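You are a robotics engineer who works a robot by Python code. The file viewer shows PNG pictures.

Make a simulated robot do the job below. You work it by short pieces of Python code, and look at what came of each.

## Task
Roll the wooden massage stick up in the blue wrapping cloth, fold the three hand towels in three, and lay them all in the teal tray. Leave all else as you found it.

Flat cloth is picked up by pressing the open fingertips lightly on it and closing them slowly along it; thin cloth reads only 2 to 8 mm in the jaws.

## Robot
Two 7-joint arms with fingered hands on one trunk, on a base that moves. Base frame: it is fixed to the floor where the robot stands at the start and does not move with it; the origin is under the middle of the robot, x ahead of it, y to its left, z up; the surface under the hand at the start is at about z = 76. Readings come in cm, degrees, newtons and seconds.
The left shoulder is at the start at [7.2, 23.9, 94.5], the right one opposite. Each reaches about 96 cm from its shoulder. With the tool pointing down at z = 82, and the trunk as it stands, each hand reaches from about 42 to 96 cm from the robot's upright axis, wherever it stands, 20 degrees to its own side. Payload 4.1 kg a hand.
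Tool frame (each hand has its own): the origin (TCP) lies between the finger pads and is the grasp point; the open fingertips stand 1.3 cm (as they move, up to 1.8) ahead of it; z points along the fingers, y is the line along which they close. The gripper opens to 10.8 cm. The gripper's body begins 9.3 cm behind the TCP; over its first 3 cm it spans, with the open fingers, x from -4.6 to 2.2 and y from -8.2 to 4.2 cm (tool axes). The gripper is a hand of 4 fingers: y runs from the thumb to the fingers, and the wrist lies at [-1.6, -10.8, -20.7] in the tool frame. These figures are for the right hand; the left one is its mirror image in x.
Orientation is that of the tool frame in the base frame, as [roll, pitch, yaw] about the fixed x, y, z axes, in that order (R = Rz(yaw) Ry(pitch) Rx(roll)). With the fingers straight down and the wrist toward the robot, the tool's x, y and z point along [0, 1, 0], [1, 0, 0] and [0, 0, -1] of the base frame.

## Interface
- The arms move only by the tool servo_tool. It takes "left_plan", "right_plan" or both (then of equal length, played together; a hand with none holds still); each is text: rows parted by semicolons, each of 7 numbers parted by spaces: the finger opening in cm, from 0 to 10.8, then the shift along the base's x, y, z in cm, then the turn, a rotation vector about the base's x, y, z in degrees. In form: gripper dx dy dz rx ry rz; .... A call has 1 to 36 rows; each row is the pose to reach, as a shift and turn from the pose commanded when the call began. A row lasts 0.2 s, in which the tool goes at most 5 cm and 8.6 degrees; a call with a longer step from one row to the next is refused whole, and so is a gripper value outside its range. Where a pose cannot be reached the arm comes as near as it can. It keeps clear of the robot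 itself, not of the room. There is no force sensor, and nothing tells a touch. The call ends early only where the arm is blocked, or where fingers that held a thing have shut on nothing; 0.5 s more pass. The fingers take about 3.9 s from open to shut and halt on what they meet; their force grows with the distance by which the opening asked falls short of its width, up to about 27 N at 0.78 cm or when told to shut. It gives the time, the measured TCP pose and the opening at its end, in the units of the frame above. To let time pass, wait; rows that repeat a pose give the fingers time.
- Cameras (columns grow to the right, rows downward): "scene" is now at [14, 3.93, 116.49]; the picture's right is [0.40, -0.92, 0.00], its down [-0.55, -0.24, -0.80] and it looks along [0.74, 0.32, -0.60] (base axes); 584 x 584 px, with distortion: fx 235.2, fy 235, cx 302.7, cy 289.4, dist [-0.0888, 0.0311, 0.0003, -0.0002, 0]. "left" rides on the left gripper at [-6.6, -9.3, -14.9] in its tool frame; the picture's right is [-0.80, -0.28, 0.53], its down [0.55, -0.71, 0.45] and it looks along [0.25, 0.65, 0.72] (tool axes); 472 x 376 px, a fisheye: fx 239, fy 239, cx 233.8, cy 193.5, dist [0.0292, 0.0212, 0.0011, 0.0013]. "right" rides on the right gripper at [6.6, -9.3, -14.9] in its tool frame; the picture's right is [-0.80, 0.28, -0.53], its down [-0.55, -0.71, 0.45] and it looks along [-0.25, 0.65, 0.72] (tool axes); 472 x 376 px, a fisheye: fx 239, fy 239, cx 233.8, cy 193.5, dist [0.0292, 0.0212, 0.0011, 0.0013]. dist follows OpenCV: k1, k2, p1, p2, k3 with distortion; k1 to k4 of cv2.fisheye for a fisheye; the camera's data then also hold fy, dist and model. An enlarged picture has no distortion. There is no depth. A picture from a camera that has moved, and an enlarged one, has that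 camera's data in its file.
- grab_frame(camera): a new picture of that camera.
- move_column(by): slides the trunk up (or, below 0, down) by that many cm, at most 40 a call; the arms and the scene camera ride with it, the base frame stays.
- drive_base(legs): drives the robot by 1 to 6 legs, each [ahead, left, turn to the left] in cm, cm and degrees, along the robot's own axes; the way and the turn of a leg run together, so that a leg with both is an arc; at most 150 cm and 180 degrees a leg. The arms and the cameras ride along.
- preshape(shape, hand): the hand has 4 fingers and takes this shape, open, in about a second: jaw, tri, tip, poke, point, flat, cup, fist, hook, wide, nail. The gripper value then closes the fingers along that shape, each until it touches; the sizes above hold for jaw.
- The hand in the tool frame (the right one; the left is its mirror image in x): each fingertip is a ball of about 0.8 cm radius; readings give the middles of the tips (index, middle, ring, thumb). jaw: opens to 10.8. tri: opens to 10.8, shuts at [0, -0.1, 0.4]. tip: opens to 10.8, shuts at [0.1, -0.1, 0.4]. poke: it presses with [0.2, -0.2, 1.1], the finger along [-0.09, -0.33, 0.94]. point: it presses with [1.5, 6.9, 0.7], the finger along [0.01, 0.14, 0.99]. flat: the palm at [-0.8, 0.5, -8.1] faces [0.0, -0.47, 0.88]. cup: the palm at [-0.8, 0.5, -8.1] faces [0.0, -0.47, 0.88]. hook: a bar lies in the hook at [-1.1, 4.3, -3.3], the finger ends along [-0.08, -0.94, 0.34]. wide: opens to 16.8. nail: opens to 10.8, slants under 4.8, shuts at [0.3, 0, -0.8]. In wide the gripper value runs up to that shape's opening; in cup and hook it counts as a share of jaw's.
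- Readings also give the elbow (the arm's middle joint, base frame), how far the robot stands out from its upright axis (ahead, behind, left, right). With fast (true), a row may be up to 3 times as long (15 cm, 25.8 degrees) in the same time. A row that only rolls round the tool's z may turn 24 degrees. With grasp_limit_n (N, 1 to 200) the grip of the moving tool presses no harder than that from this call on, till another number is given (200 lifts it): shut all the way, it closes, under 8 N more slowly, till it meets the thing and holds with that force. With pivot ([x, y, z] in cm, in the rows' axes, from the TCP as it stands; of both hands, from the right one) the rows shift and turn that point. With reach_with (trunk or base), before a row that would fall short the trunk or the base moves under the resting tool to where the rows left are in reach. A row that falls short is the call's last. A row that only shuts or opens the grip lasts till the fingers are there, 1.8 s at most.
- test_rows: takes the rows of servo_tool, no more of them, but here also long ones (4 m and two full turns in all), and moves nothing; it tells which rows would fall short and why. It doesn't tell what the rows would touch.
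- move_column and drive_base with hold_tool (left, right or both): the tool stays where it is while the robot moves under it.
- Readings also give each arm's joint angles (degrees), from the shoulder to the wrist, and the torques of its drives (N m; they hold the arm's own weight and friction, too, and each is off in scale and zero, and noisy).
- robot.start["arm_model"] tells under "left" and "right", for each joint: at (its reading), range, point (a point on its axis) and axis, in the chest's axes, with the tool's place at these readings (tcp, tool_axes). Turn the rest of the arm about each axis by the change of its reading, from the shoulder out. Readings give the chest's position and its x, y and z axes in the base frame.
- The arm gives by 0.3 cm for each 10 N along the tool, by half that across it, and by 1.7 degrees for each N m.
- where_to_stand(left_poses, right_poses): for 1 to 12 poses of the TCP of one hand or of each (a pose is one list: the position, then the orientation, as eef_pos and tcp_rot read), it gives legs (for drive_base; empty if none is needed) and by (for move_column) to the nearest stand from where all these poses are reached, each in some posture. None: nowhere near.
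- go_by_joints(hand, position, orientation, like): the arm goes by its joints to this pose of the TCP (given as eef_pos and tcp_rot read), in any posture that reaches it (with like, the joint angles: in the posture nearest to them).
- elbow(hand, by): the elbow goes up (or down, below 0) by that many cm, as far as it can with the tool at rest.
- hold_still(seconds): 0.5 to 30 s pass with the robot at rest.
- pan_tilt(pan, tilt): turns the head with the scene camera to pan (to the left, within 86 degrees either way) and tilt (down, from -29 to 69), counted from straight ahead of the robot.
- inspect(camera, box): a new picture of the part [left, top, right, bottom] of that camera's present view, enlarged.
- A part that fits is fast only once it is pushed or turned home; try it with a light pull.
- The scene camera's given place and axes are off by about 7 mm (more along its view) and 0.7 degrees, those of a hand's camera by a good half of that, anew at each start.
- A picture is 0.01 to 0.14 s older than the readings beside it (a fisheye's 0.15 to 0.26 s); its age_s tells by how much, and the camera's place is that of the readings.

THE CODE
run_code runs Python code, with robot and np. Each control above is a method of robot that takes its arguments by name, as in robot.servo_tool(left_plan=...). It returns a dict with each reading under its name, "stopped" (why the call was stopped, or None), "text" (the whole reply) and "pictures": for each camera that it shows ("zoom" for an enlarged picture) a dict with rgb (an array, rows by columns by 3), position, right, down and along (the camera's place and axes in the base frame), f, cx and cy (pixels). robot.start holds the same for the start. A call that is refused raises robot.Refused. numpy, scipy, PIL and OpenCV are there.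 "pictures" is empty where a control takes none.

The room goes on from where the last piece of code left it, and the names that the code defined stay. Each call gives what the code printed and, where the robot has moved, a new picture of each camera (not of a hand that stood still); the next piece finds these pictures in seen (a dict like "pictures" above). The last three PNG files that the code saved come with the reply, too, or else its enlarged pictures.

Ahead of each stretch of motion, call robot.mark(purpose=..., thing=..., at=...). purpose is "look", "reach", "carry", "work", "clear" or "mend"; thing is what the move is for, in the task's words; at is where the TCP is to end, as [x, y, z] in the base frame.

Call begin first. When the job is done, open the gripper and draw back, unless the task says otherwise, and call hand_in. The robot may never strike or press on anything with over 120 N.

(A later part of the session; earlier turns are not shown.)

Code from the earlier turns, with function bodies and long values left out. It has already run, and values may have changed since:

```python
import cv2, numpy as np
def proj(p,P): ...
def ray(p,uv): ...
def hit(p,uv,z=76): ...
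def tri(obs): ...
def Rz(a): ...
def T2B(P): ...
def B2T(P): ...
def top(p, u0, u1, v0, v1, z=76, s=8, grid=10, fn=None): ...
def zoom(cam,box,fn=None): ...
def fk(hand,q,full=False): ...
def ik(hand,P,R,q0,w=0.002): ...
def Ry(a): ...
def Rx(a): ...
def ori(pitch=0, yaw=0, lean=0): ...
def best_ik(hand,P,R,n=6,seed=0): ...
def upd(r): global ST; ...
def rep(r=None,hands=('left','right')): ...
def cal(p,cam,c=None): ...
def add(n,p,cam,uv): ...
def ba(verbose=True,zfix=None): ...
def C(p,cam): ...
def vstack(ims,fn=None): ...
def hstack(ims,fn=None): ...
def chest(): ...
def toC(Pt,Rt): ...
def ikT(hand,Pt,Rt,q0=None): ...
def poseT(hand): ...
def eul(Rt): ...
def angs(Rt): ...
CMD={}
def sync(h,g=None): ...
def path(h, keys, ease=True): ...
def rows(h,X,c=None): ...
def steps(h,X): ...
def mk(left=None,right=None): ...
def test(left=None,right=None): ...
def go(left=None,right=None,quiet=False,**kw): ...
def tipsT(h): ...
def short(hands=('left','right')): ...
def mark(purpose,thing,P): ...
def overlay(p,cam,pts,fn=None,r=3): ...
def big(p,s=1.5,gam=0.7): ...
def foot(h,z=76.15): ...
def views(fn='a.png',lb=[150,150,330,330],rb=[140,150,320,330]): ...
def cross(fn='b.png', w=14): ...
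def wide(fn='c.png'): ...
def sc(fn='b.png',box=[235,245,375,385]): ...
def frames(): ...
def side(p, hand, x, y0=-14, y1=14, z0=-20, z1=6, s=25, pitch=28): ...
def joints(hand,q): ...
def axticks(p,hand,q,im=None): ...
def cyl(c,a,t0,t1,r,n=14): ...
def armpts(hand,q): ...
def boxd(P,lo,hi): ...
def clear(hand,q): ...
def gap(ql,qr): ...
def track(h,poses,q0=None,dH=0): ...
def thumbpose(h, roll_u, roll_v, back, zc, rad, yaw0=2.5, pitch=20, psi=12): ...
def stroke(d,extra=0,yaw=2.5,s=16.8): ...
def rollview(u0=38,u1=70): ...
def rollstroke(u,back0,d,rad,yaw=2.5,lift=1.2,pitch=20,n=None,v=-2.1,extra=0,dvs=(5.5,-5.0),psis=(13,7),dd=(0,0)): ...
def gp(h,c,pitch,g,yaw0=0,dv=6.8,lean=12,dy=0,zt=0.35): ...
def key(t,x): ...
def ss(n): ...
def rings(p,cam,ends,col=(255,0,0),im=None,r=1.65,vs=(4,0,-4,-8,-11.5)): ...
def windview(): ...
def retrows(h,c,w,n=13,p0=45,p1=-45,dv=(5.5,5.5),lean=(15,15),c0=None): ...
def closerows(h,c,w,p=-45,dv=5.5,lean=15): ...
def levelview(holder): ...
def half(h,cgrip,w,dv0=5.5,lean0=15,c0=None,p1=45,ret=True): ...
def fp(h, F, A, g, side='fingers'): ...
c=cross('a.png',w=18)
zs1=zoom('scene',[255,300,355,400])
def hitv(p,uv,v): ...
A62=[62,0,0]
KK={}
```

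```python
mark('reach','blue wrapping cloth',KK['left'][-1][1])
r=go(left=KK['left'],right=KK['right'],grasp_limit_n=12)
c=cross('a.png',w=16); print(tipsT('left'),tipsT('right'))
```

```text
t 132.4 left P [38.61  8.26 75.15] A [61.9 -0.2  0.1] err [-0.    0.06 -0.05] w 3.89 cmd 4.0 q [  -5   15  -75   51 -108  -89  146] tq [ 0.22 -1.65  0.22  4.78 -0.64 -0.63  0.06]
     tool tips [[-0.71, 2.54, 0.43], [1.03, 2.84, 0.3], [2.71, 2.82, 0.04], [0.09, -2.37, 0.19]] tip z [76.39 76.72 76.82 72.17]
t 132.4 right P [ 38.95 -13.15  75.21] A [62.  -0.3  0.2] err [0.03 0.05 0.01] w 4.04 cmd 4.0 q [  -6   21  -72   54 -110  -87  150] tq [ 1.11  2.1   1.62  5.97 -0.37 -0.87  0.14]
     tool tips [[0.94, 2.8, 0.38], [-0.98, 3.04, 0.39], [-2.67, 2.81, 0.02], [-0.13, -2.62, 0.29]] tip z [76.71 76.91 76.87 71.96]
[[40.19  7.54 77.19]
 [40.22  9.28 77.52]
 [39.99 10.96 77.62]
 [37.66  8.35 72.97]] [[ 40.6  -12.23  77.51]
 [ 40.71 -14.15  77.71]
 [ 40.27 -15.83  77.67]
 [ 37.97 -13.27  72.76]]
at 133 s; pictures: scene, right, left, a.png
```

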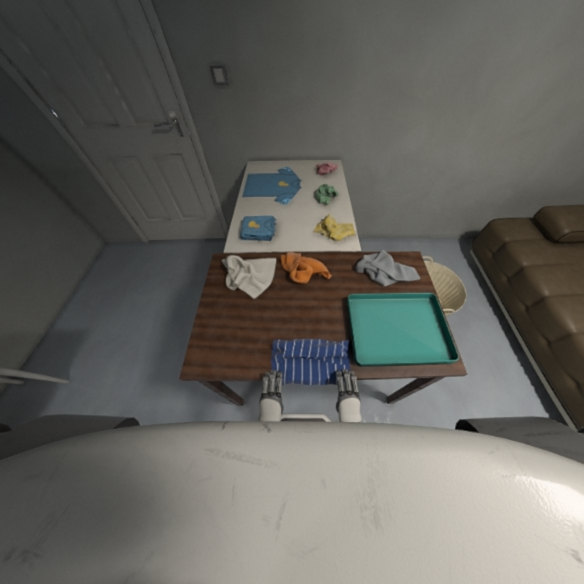

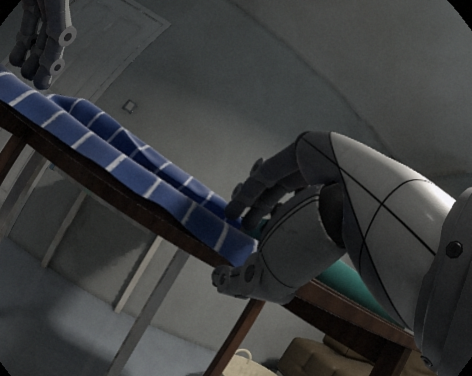

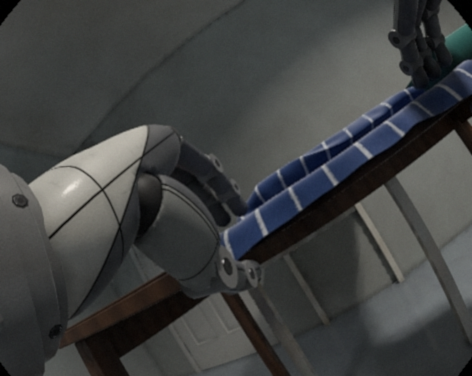

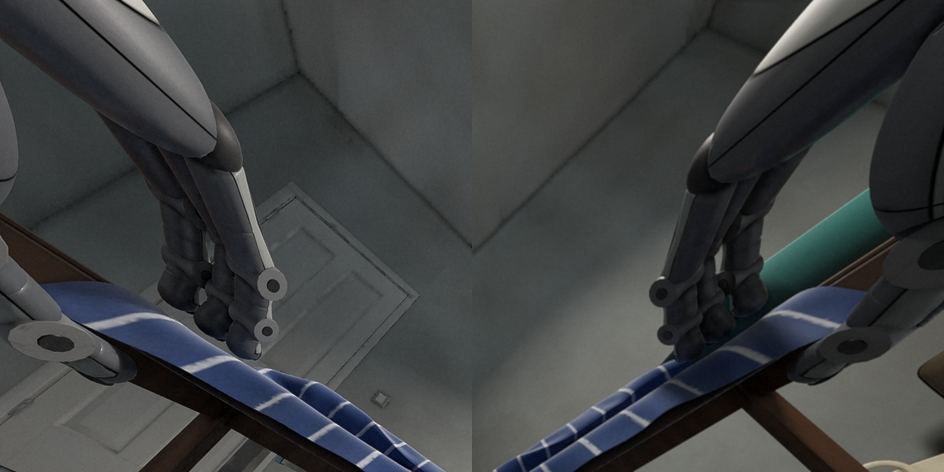

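```python
KK={}
for h,v,ue in (('left',8.2,38.6),('right',-13.2,38.9)):
    KK[h]=[key(4,fp(h,[ue-1.15,v,74.8],A62,2.2,'thumb')),key(9,fp(h,[ue-1.4,v,75.9],A62,0,'thumb')),key(11,fp(h,[ue-1.4,v,75.9],A62,0,'thumb'))]
r=go(left=KK['left'],right=KK['right'],grasp_limit_n=10)
c=cross('a.png',w=14); views('b.png'); zoom('scene',[255,300,355,400],'c.png')
```

```text
t 137.0 left P [37.3   8.22 76.74] A [62.  -0.2  0.1] err [-0.03  0.02  0.  ] w 0.0 cmd 0.0 q [  -6   18  -76   56 -109  -89  143] tq [-0.67 -0.5   0.31  4.8  -0.26 -0.31  0.02]
     tool tips [[-0.92, 0.39, 0.44], [0.98, 0.32, 0.62], [2.64, 0.13, -0.02], [-0.08, -0.83, 0.43]] tip z [76.08 75.93 76.07 75.01]
t 137.0 right P [ 37.6  -13.12  76.74] A [62.1 -0.2  0.2] err [-0.02  0.08  0.  ] w 0.0 cmd 0.0 q [  -7   23  -73   59 -110  -87  147] tq [ 1.07  2.4   1.49  5.2  -0.07 -0.61  0.12]
     tool tips [[0.93, 0.21, 0.48], [-1.03, 0.2, 0.54], [-2.6, 0.01, 0.0], [0.05, -0.94, 0.47]] tip z [75.9  75.86 75.94 74.89]
at 137 s; pictures: scene, right, left, a.png, b.png, c.png
```

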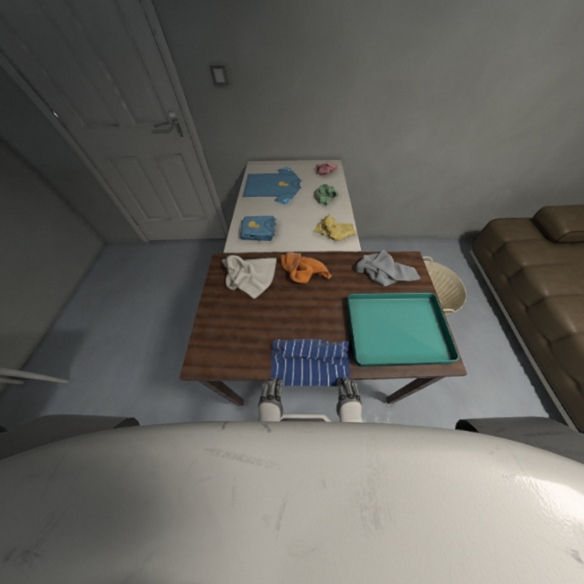

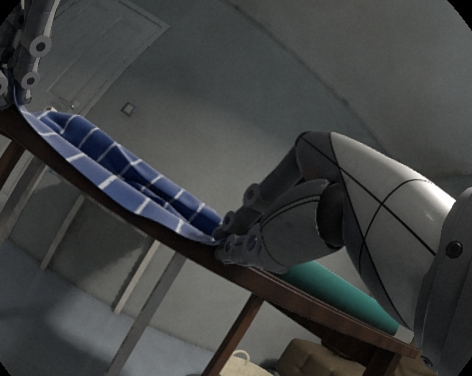

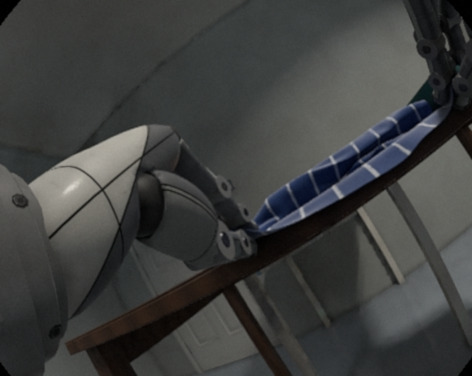

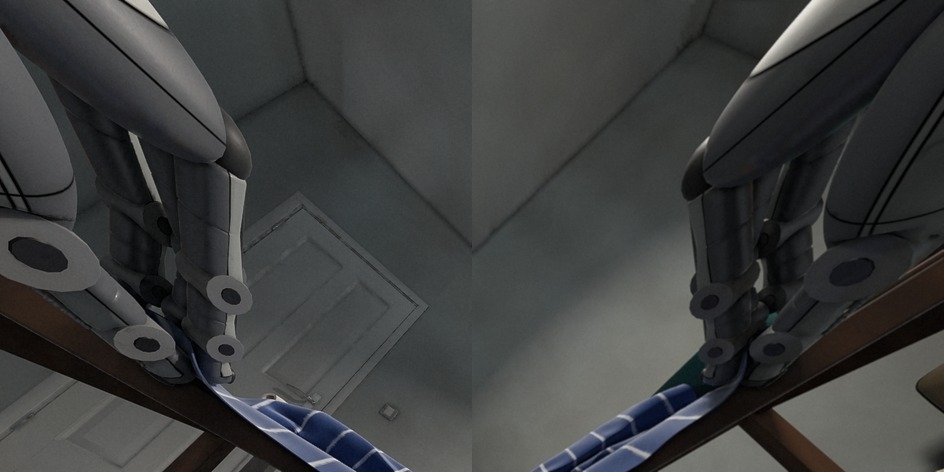

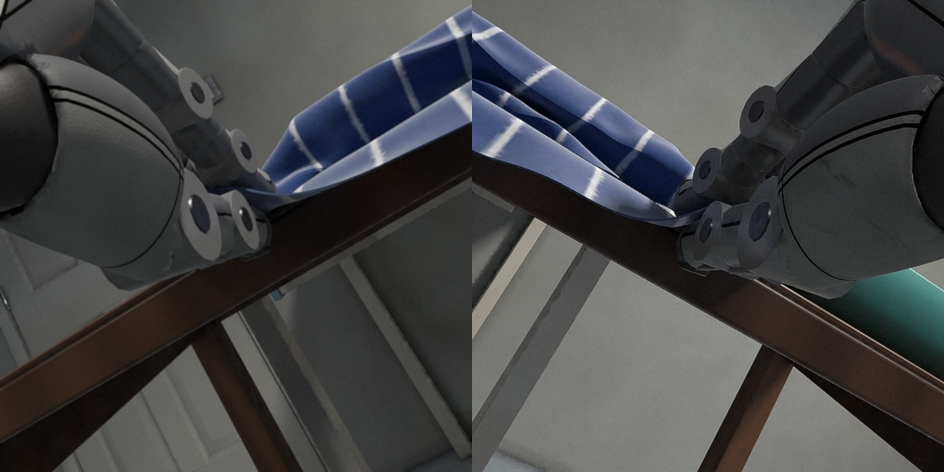

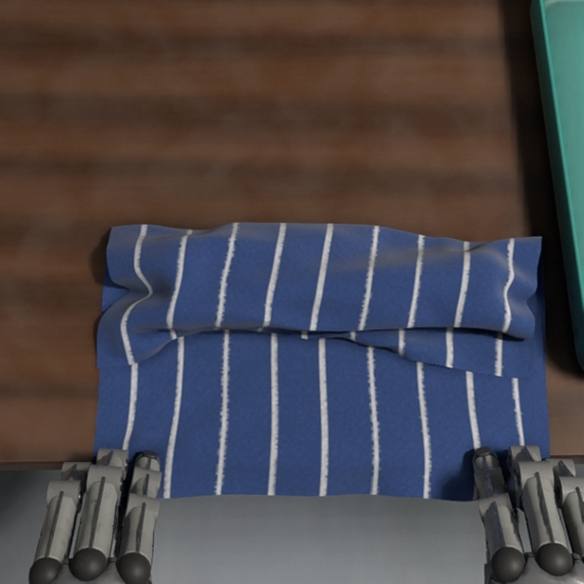

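```python
KK={}
for h,v in (('left',8.2),('right',-13.3)):
    KK[h]=[(4,[38.8,v,81.0],[44,0,0],0),(9,[42.6,v,85.0],[18,0,0],0),(14,[46.8,v,88.0],[-8,0,0],0),(22,[51.6,v,93.6],[-28,0,0],0)]
test(left=KK['left'],right=KK['right'])
mark('work','blue wrapping cloth',KK['left'][-1][1])
r=go(left=KK['left'],right=KK['right'])
```

```text
rows 22 {'left': (np.float64(1.37), np.float64(5.75)), 'right': (np.float64(1.35), np.float64(5.75))}
every row is in reach
left fingertips at the last pose, as now bent (base frame): [[45.9, 24.8, 92.9], [45.1, 26.5, 92.9], [44.6, 28.1, 93.5], [44.7, 25.2, 93.6]]
right fingertips at the last pose, as now bent (base frame): [[52.8, 6.3, 93.1], [53.3, 4.5, 93.1], [53.9, 2.9, 93.6], [52.0, 5.2, 93.6]]
t 142.6 left P [51.55  8.24 93.56] A [-27.9  -0.    0. ] err [-0.05  0.04 -0.04] w 0.0 cmd 0.0 q [  17   14  -42  118   17 -113   53] tq [13.01 -0.82  3.16  7.8  -1.16  0.32  0.  ]
     tool tips [[-0.92, 0.39, 0.44], [0.98, 0.32, 0.62], [2.64, 0.13, -0.02], [-0.06, -0.71, 0.41]] tip z [92.19 92.06 92.72 92.73]
t 142.6 right P [ 51.56 -13.27  93.58] A [-27.7  -0.    0.1] err [-0.04  0.03 -0.02] w 0.0 cmd 0.0 q [  20   28  -45  122   28 -107   60] tq [13.11  2.81  6.27  7.81 -0.95  0.19  0.06]
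     tool tips [[0.93, 0.21, 0.48], [-1.01, 0.01, 0.48], [-2.6, 0.01, 0.0], [0.07, -0.81, 0.5]] tip z [92.26 92.35 92.77 92.71]
at 143 s; pictures: scene, right, left
```

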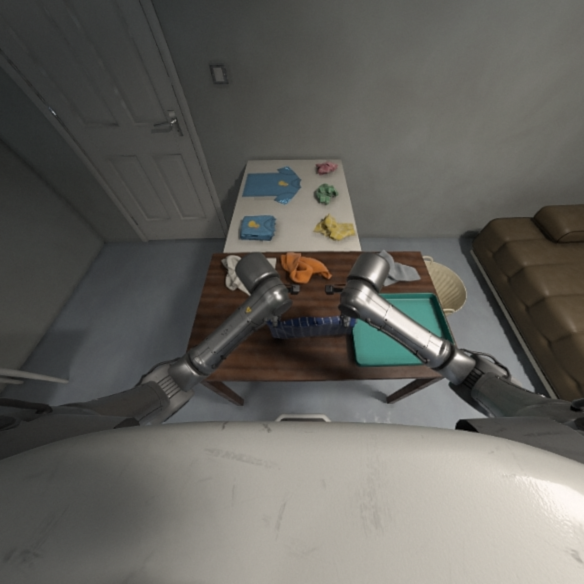

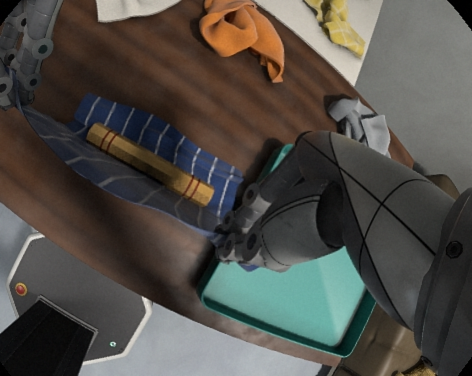

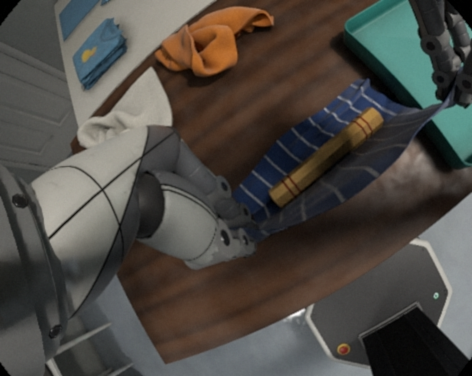

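```python
a=zoom('left',[200,100,472,372]); b=zoom('right',[0,100,272,372]); hstack([big(a),big(b)],'c.png'); zoom('scene',[255,270,355,370],'b.png')
hstack([top(C(a,'left'),46,74,-20,15,z=77,s=18,grid=2),top(C(b,'right'),46,74,-20,15,z=77,s=18,grid=2)],'a.png')
```

```text
at 143 s; pictures: c.png, b.png, a.png
```

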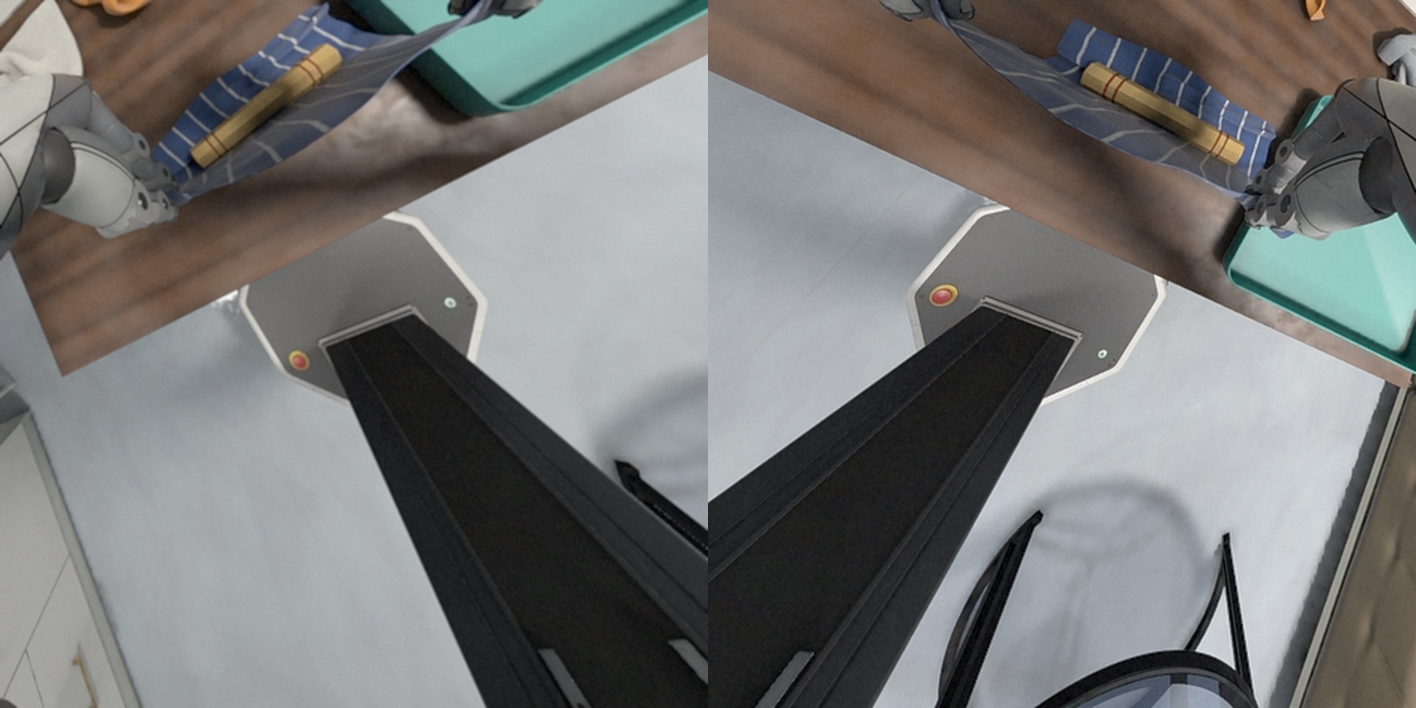

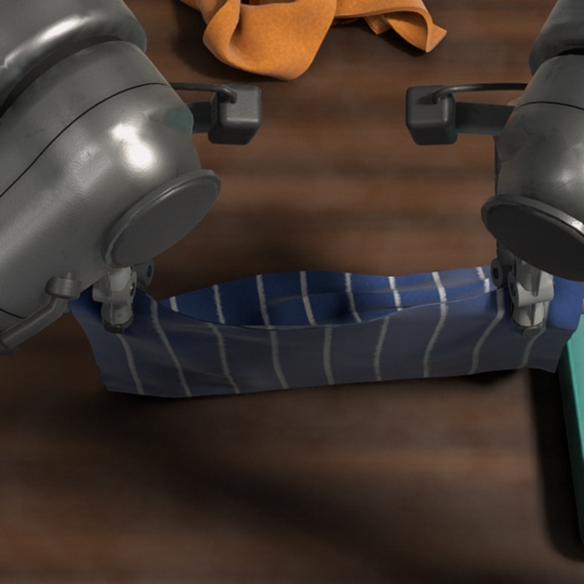

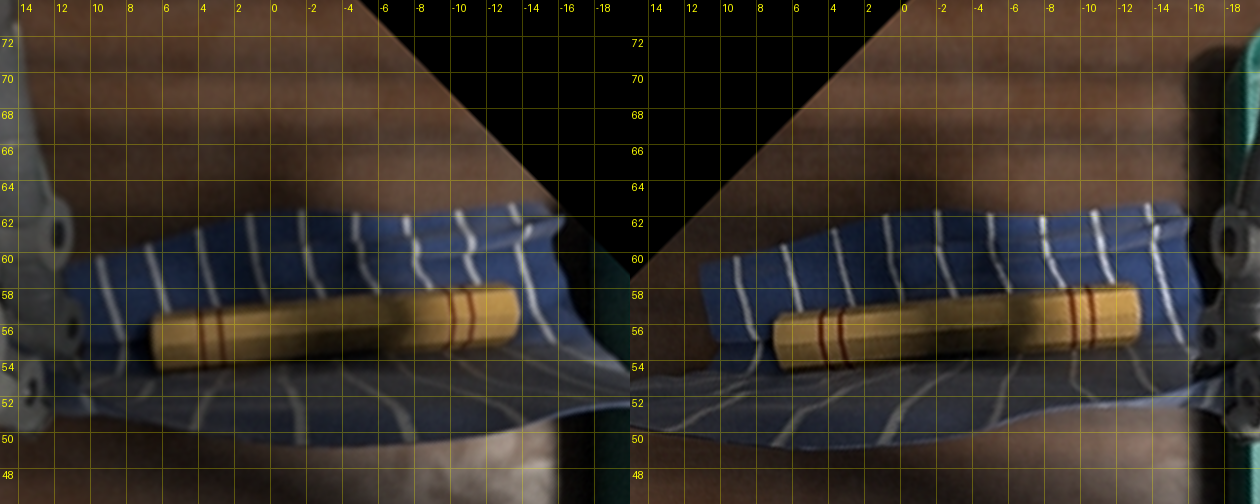

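```python
a=zoom('left',[230,70,400,240]); b=zoom('right',[70,80,250,260]); hstack([big(a),big(b)],'c.png')
hstack([top(C(a,'left'),50,66,-19,13,z=77,s=24,grid=0),top(C(b,'right'),50,66,-19,13,z=77,s=24,grid=0)],'a.png')
zs1=zoom('scene',[262,290,359,345],'b.png')
```

```text
at 143 s; pictures: c.png, a.png, b.png
```

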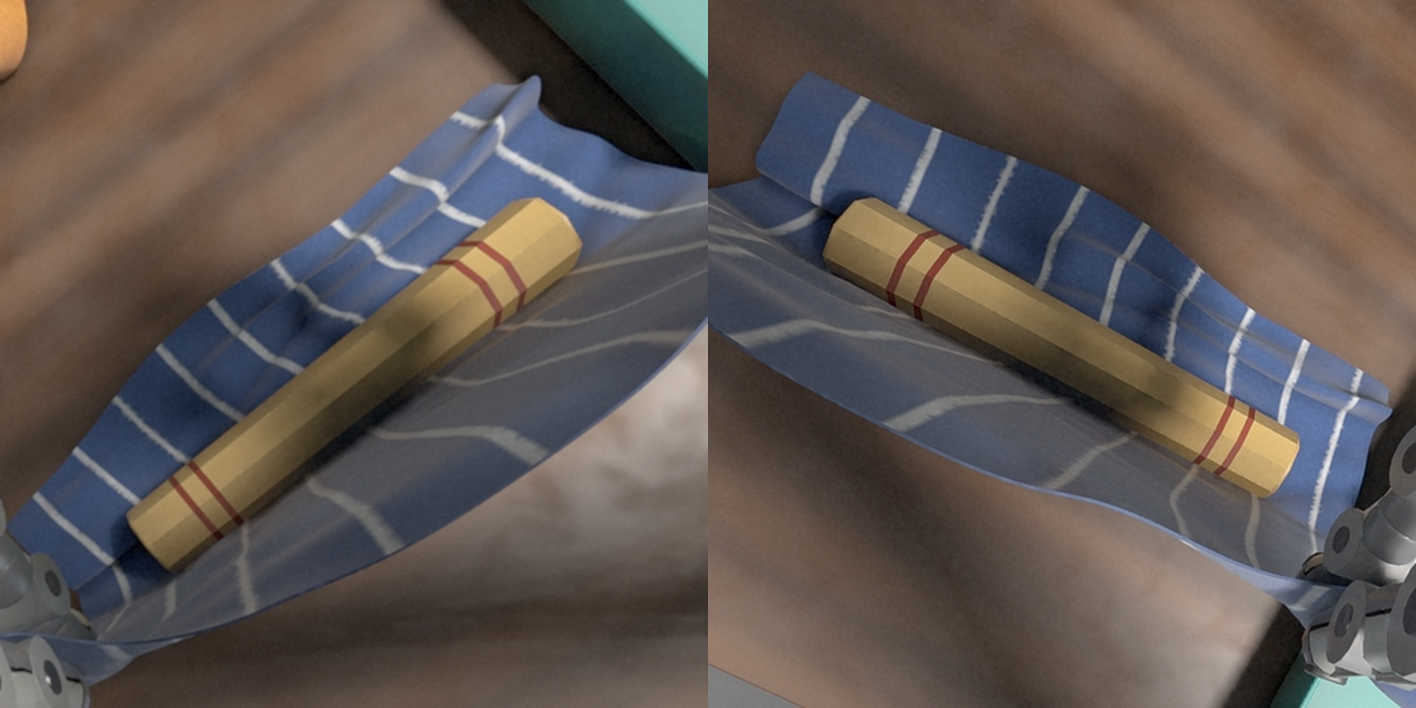

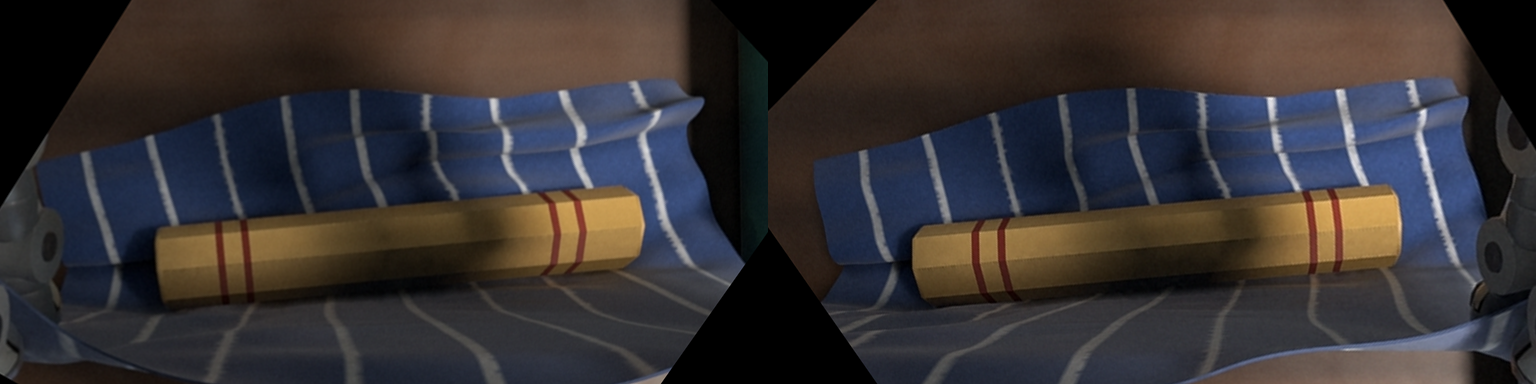

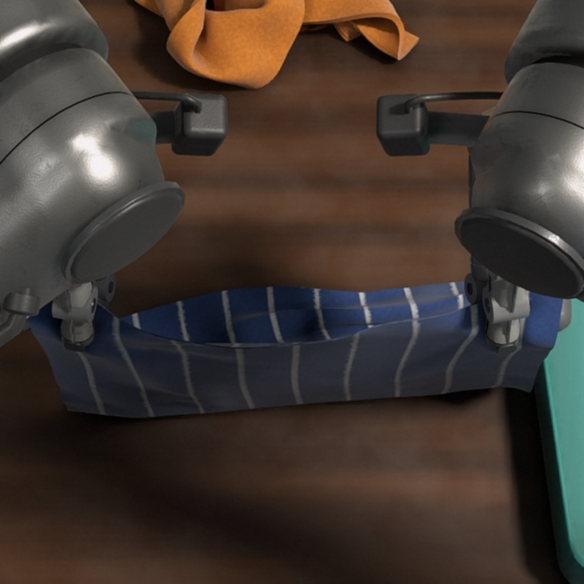

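```python
KK={h:[(9,[54.8+du,v,98.8],[-24,0,0],0)] for h,v,du in (('left',8.1,-0.3),('right',-13.4,0.3))}
test(left=KK['left'],right=KK['right'])
r=go(left=KK['left'],right=KK['right'])
```

```text
rows 9 {'left': (np.float64(0.89), np.float64(0.6)), 'right': (np.float64(0.94), np.float64(0.6))}
every row is in reach
left fingertips at the last pose, as now bent (base frame): [[48.7, 25.7, 98.2], [47.9, 27.4, 98.1], [47.4, 29.1, 98.7], [47.5, 26.1, 98.7]]
right fingertips at the last pose, as now bent (base frame): [[56.1, 7.5, 98.3], [56.6, 5.6, 98.3], [57.3, 4.0, 98.8], [55.4, 6.3, 98.7]]
t 145.2 left P [54.46  8.14 98.76] A [-24.4  -0.1   0.2] err [-0.04  0.04 -0.04] w 0.0 cmd 0.0 q [  25   18  -42  121   23 -116   59] tq [14.94 -0.17  4.22  6.89 -1.23  0.36 -0.03]
     tool tips [[-0.92, 0.39, 0.44], [0.98, 0.32, 0.62], [2.64, 0.13, -0.02], [-0.06, -0.71, 0.41]] tip z [97.39 97.27 97.93 97.88]
t 145.2 right P [ 55.13 -13.41  98.81] A [-24.   -0.2  -0.1] err [ 0.03 -0.01  0.01] w 0.0 cmd 0.0 q [  32   38  -52  126   38 -103   72] tq [15.51  4.84  8.29  5.96 -1.06  0.23  0.04]
     tool tips [[0.93, 0.21, 0.48], [-1.01, 0.01, 0.48], [-2.6, 0.01, 0.0], [0.07, -0.81, 0.5]] tip z [97.48 97.57 98.01 97.88]
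at 145 s; pictures: scene, right, left
```

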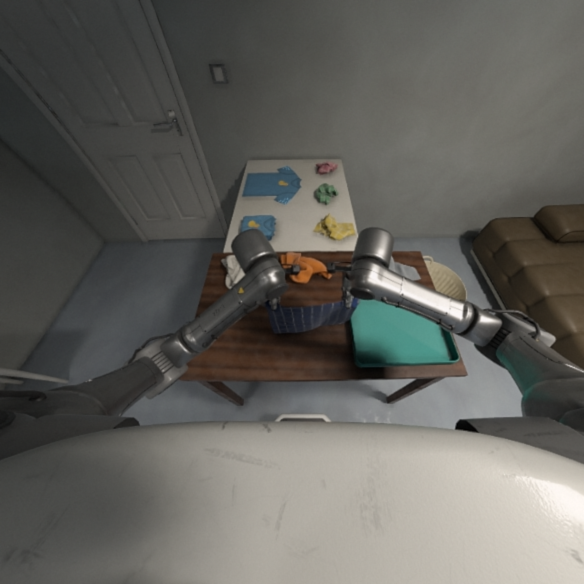

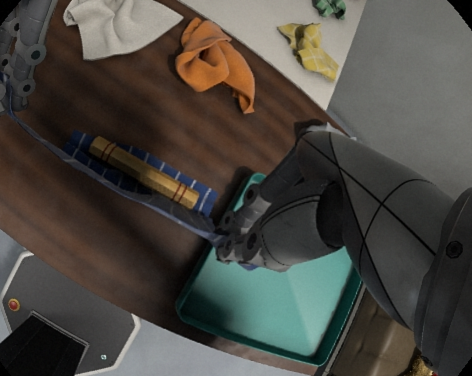

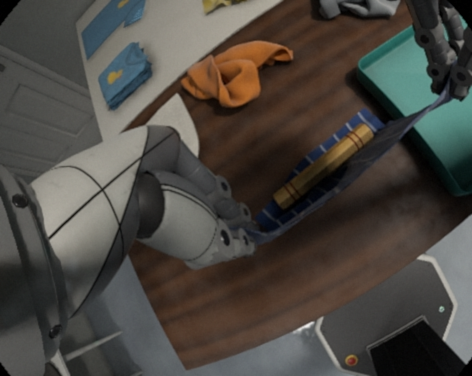

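```python
a=zoom('left',[220,70,390,240]); b=zoom('right',[80,80,250,250]); hstack([big(a),big(b)],'c.png')
hstack([top(C(a,'left'),52,70,-19,13,z=77,s=24,grid=2),top(C(b,'right'),52,70,-19,13,z=77,s=24,grid=2)],'a.png')
```

```text
at 146 s; pictures: c.png, a.png
```

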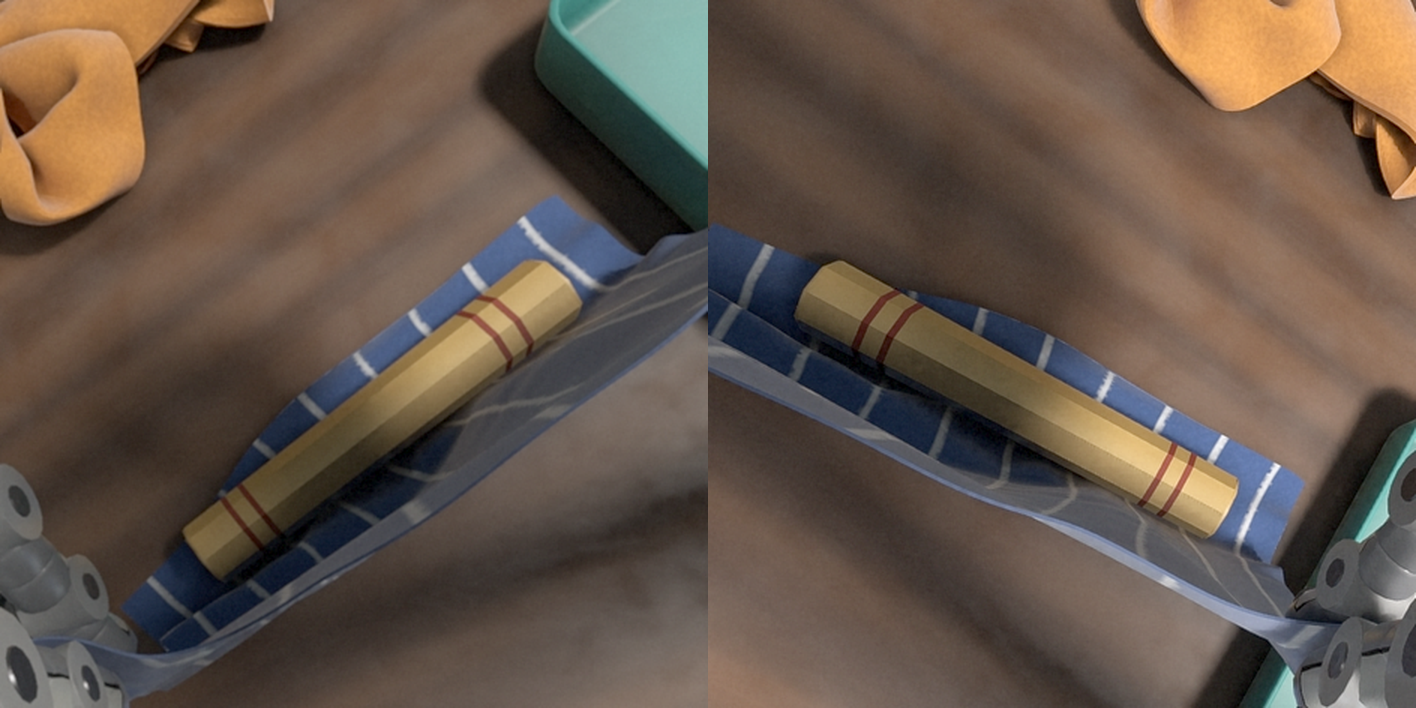

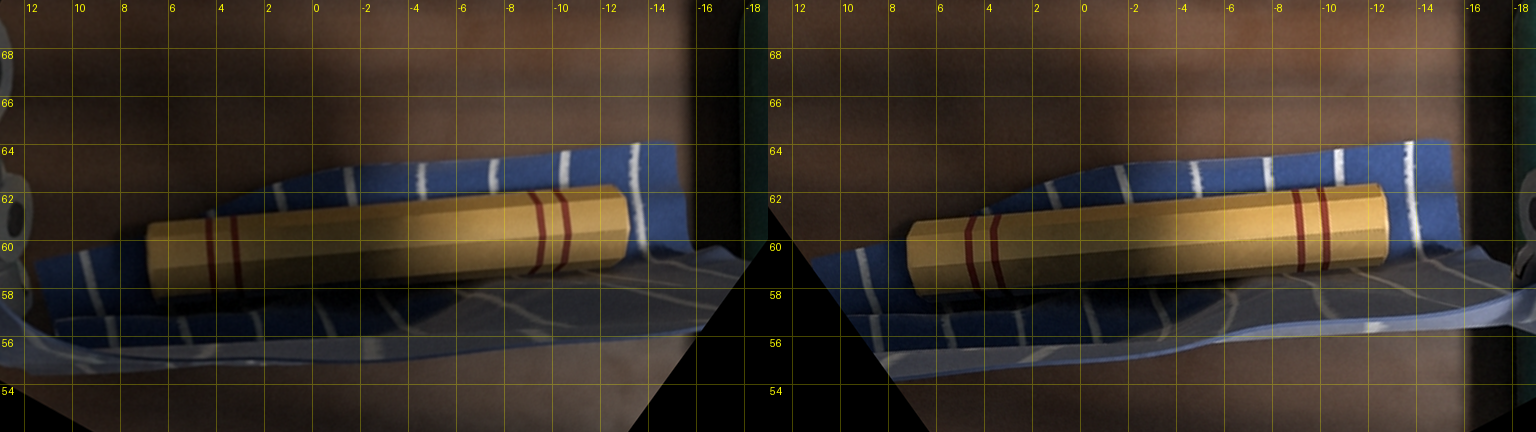

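```python
KK={'left':[(4,[61.3,8.2,99.9],[-26,0,0],0),(9,[70.6,8.2,97.2],[-24,0,0],0),(13,[76.1,8.2,91.8],[-18,0,0],0),(17,[77.6,8.2,85.0],[-14,0,0],0),(22,[76.0,8.2,79.3],[-12,0,0],0)],
    'right':[(4,[62.6,-13.3,99.0],[-26,0,0],0),(9,[70.9,-13.3,95.6],[-24,0,0],0),(13,[75.8,-13.3,90.6],[-18,0,0],0),(17,[77.2,-13.3,84.8],[-14,0,0],0),(22,[75.8,-13.3,79.3],[-12,0,0],0)]}
test(left=KK['left'],right=KK['right'])
```

```text
rows 22 {'left': (np.float64(2.1), np.float64(1.79)), 'right': (np.float64(2.28), np.float64(1.79))}
every row is in reach
left fingertips at the last pose, as now bent (base frame): [[69.0, 33.3, 78.7], [68.2, 35.0, 78.6], [67.5, 36.6, 79.2], [67.7, 33.7, 79.0]]
right fingertips at the last pose, as now bent (base frame): [[75.6, 14.8, 78.9], [76.0, 12.9, 78.8], [76.6, 11.3, 79.3], [74.8, 13.6, 79.0]]
at 146 s; pictures: scene
```

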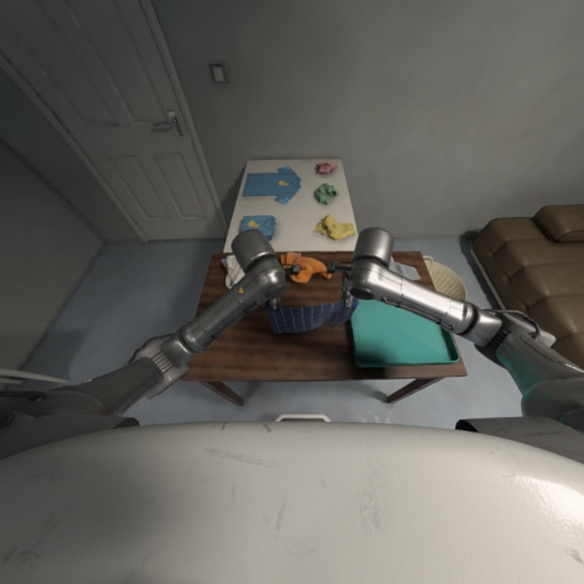

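```python
XL=path('left',KK['left']); XR=path('right',KK['right'])
mark('work','blue wrapping cloth',XL[-1][:3])
r=go(left=XL[:14],right=XR[:14])
zs1=zoom('scene',[250,260,360,370],'b.png'); a=zoom('left',[200,100,472,372]); b=zoom('right',[0,100,272,372]); hstack([big(a),big(b)],'c.png')
```

```text
t 148.9 left P [76.6   8.23 90.08] A [-17.    0.1   0.1] err [-0.06  0.03 -0.07] w 0.0 cmd 0.0 q [ 45  19 -51  74  31 -77  53] tq [23.22  2.5   5.19  6.32 -1.26  0.33 -0.05]
     tool tips [[-0.92, 0.39, 0.44], [0.98, 0.32, 0.62], [2.64, 0.13, -0.02], [-0.06, -0.71, 0.41]] tip z [88.74 88.6  89.27 89.1 ]
t 148.9 right P [ 76.34 -13.26  89.16] A [-16.8  -0.1  -0.1] err [ 0.02  0.04 -0.01] w 0.0 cmd 0.0 q [ 44  26 -54  77  34 -73  53] tq [22.09  4.96  8.15  5.93 -1.22  0.34  0.18]
     tool tips [[0.93, 0.21, 0.48], [-1.01, 0.01, 0.48], [-2.6, 0.01, 0.0], [0.07, -0.81, 0.5]] tip z [87.84 87.9  88.36 88.12]
at 150 s; pictures: scene, right, left, b.png, c.png
```

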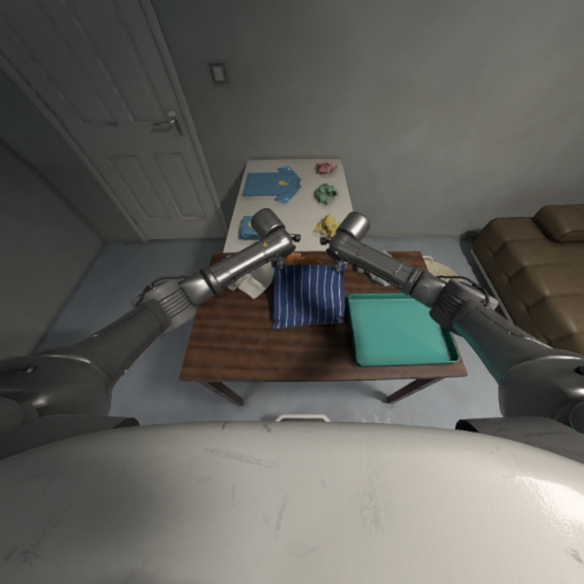

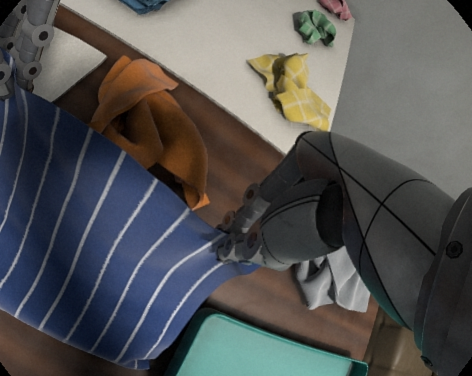

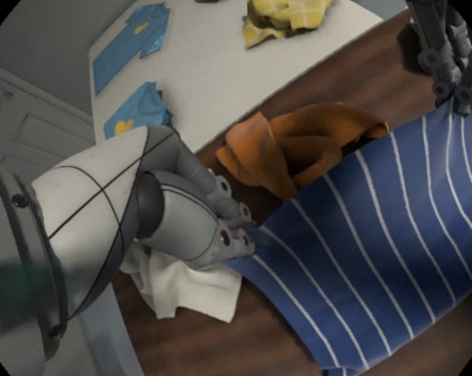

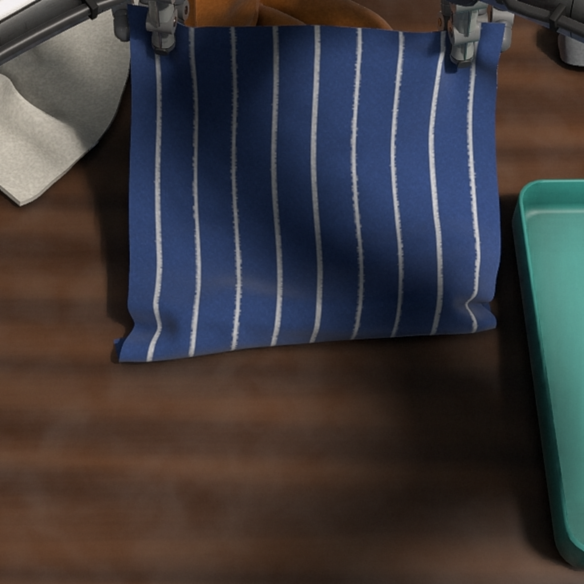

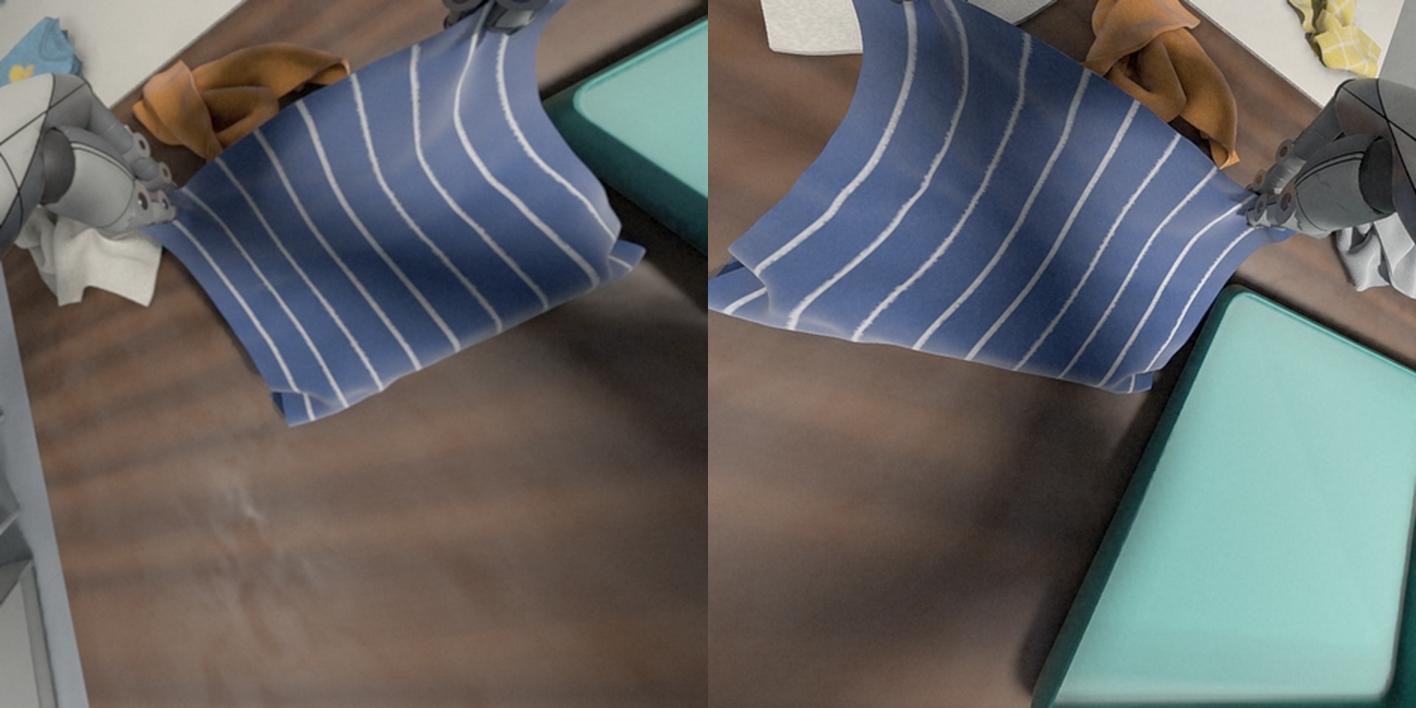

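```python
r=go(left=XL[14:],right=XR[14:],quiet=True)
mark('clear','blue wrapping cloth',[66,6,87])
K2={}
for h,v in (('left',8.2),('right',-13.3)):
    c=CMD[h][:3]; x=gp(h,[63,-3.0,87],0,6.5,dv=7.5,yaw0=4)
    K2[h]=[(3,c+[0,0,-0.4],None,1.4),(7,c+[0.3,0,0.2],None,3.4),(10,c+[0.3,0,3.5],None,4.6),key(17,x)]
r=go(left=K2['left'],right=K2['right'])
```

```text
t 160.0 left P [62.44  4.54 87.35] A [  0.3   4.1 -12. ] err [-0.03  0.06 -0.  ] w 6.4 cmd 6.5 q [ 18  22 -54 103  -3 -70  73] tq [14.22 -0.37  4.61  8.37 -1.59  0.61  0.05]
     tool tips [[-0.87, 3.89, 0.44], [0.94, 4.06, 0.43], [2.79, 3.97, -0.07], [0.35, -3.97, 0.32]] tip z [86.32 85.95 86.06 86.14]
t 160.0 right P [ 63.55 -10.48  87.44] A [ 0.2  3.7 11.9] err [0.03 0.   0.09] w 6.58 cmd 6.5 q [ 20  32 -54 105   7 -61  67] tq [14.54  4.25  7.14  8.25 -1.33  0.52  0.07]
     tool tips [[0.93, 3.91, 0.53], [-0.95, 4.07, 0.38], [-2.77, 4.13, 0.01], [-0.43, -4.12, 0.23]] tip z [86.33 86.09 86.07 86.31]
at 160 s; pictures: scene, right, left
```

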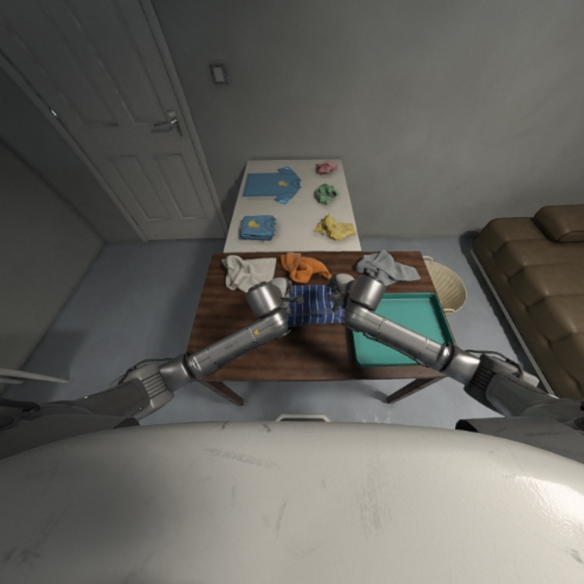

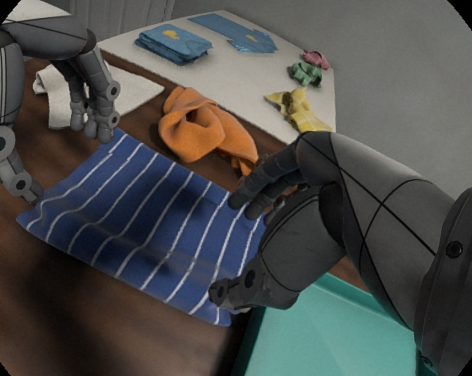

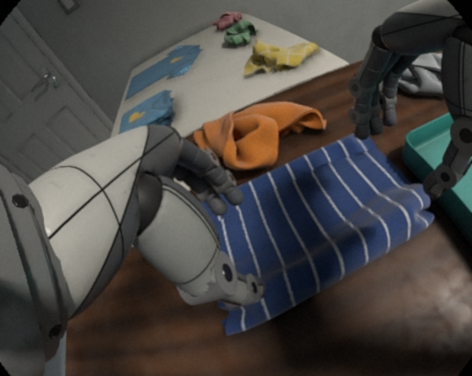

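```python
zs1=zoom('scene',[255,262,355,362],'b.png'); a=zoom('left',[170,50,472,352]); b=zoom('right',[0,50,302,352]); hstack([big(a),big(b)],'c.png')
hstack([top(C(zs1,'scene'),52,82,-20,15,z=78.8,s=15,grid=2),top(C(a,'left'),52,82,-20,15,z=78.8,s=15,grid=2),top(C(b,'right'),52,82,-20,15,z=78.8,s=15,grid=2)],'a.png')
```

```text
at 160 s; pictures: b.png, c.png, a.png
```

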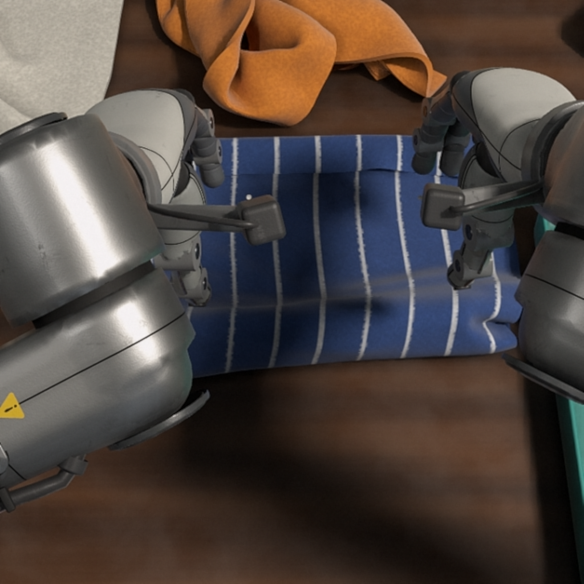

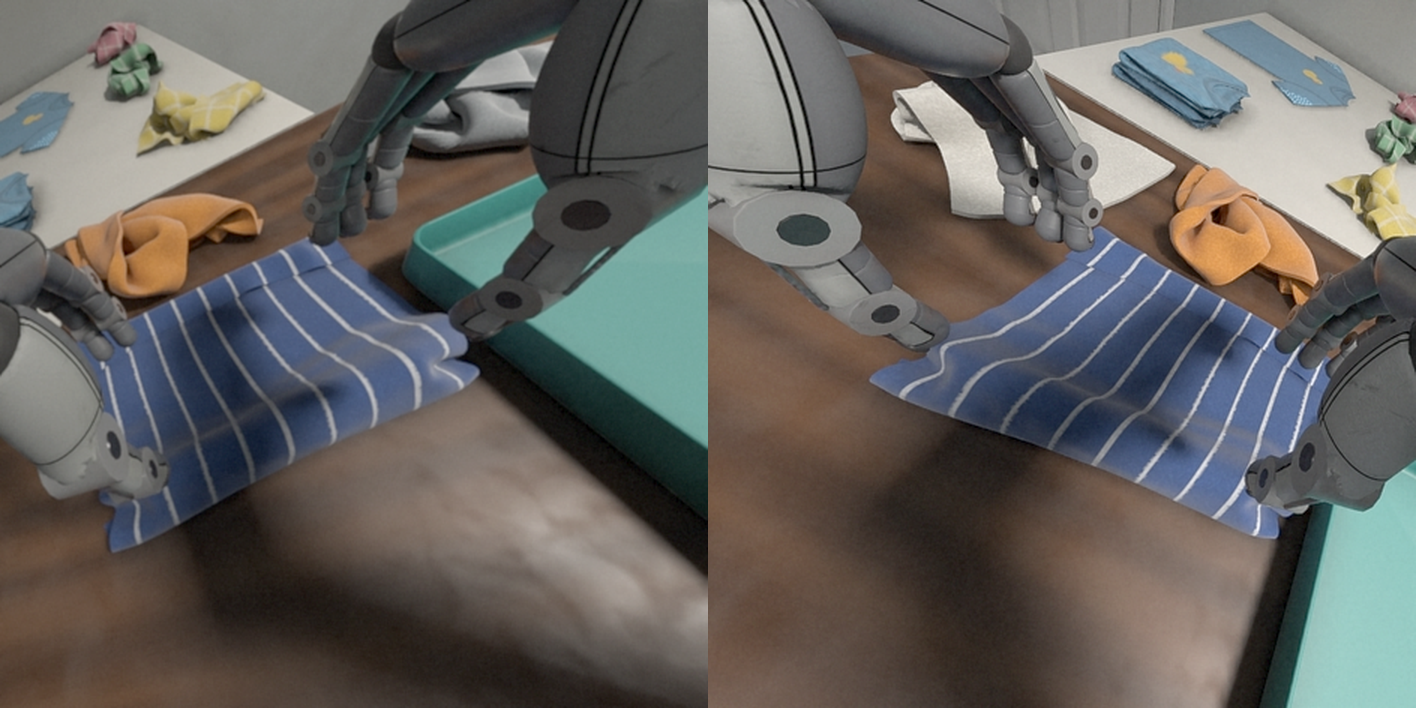

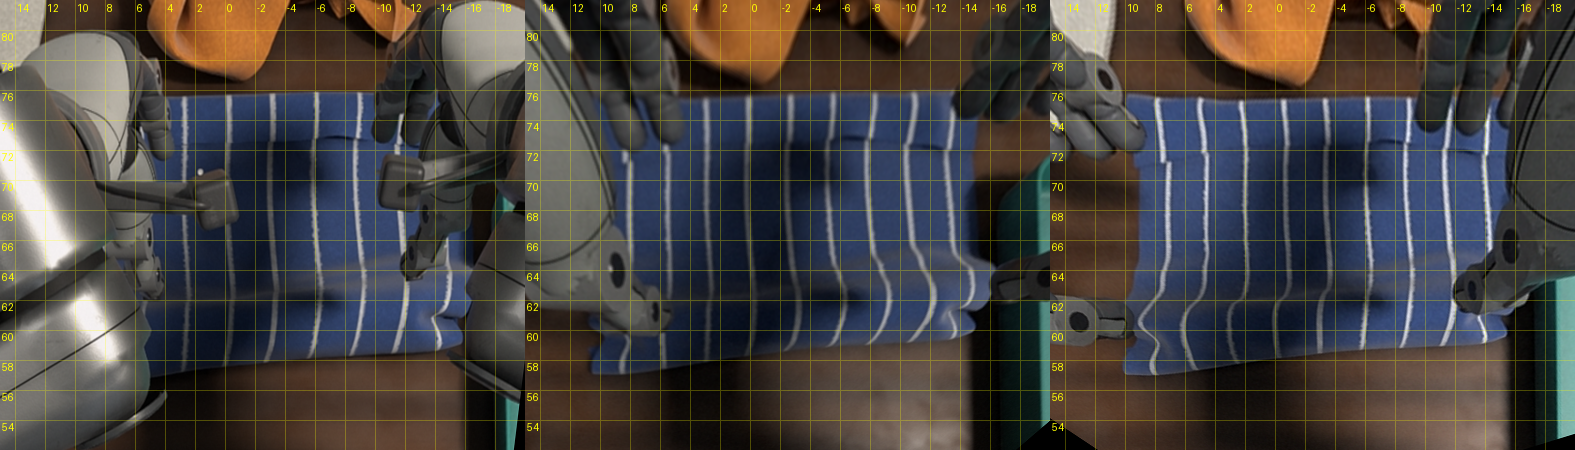

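```python
c0=np.array([60.4,-3.0,77.5]); YW=4.5
KK={}
for h in ('left','right'):
    G=lambda c,g: gp(h,c,0,g,yaw0=YW,dv=6.2,lean=13)
    KK[h]=[key(5,G(c0+[0.3,0,4],6.8)),key(9,G(c0+[0.2,0,0],6.8)),key(15,G(c0,3.7)),key(19,G(c0,1.9)),key(20,G(c0,1.9))]
mark('reach','wooden massage stick in the blue wrapping cloth',KK['left'][-1][1])
r=go(left=KK['left'],right=KK['right'],grasp_limit_n=14)
c=cross('a.png',w=22)
```

```text
t 166.8 left P [59.81  3.19 77.8 ] A [ -0.1   4.5 -12.8] err [-0.1   0.01 -0.05] w 3.44 cmd 1.9 q [ 14  18 -58  88 -12 -56  80] tq [11.79 -1.43  3.25  8.9  -1.35  0.65  0.06]
     tool tips [[-0.95, 2.37, 0.42], [0.95, 2.42, 0.23], [2.71, 2.42, 0.11], [0.07, -2.3, 0.26]] tip z [76.8  76.56 76.29 76.73]
t 166.8 right P [60.88 -9.21 77.81] A [-0.1  4.3 12.9] err [-0.01 -0.03 -0.04] w 3.2 cmd 1.9 q [ 14  27 -56  92  -1 -47  68] tq [12.28  1.77  5.74  9.32 -1.16  0.99  0.13]
     tool tips [[0.81, 2.31, 0.41], [-0.91, 2.38, 0.4], [-2.8, 2.43, 0.07], [-0.08, -2.41, 0.28]] tip z [76.79 76.41 76.31 76.72]
at 167 s; pictures: scene, right, left, a.png
```

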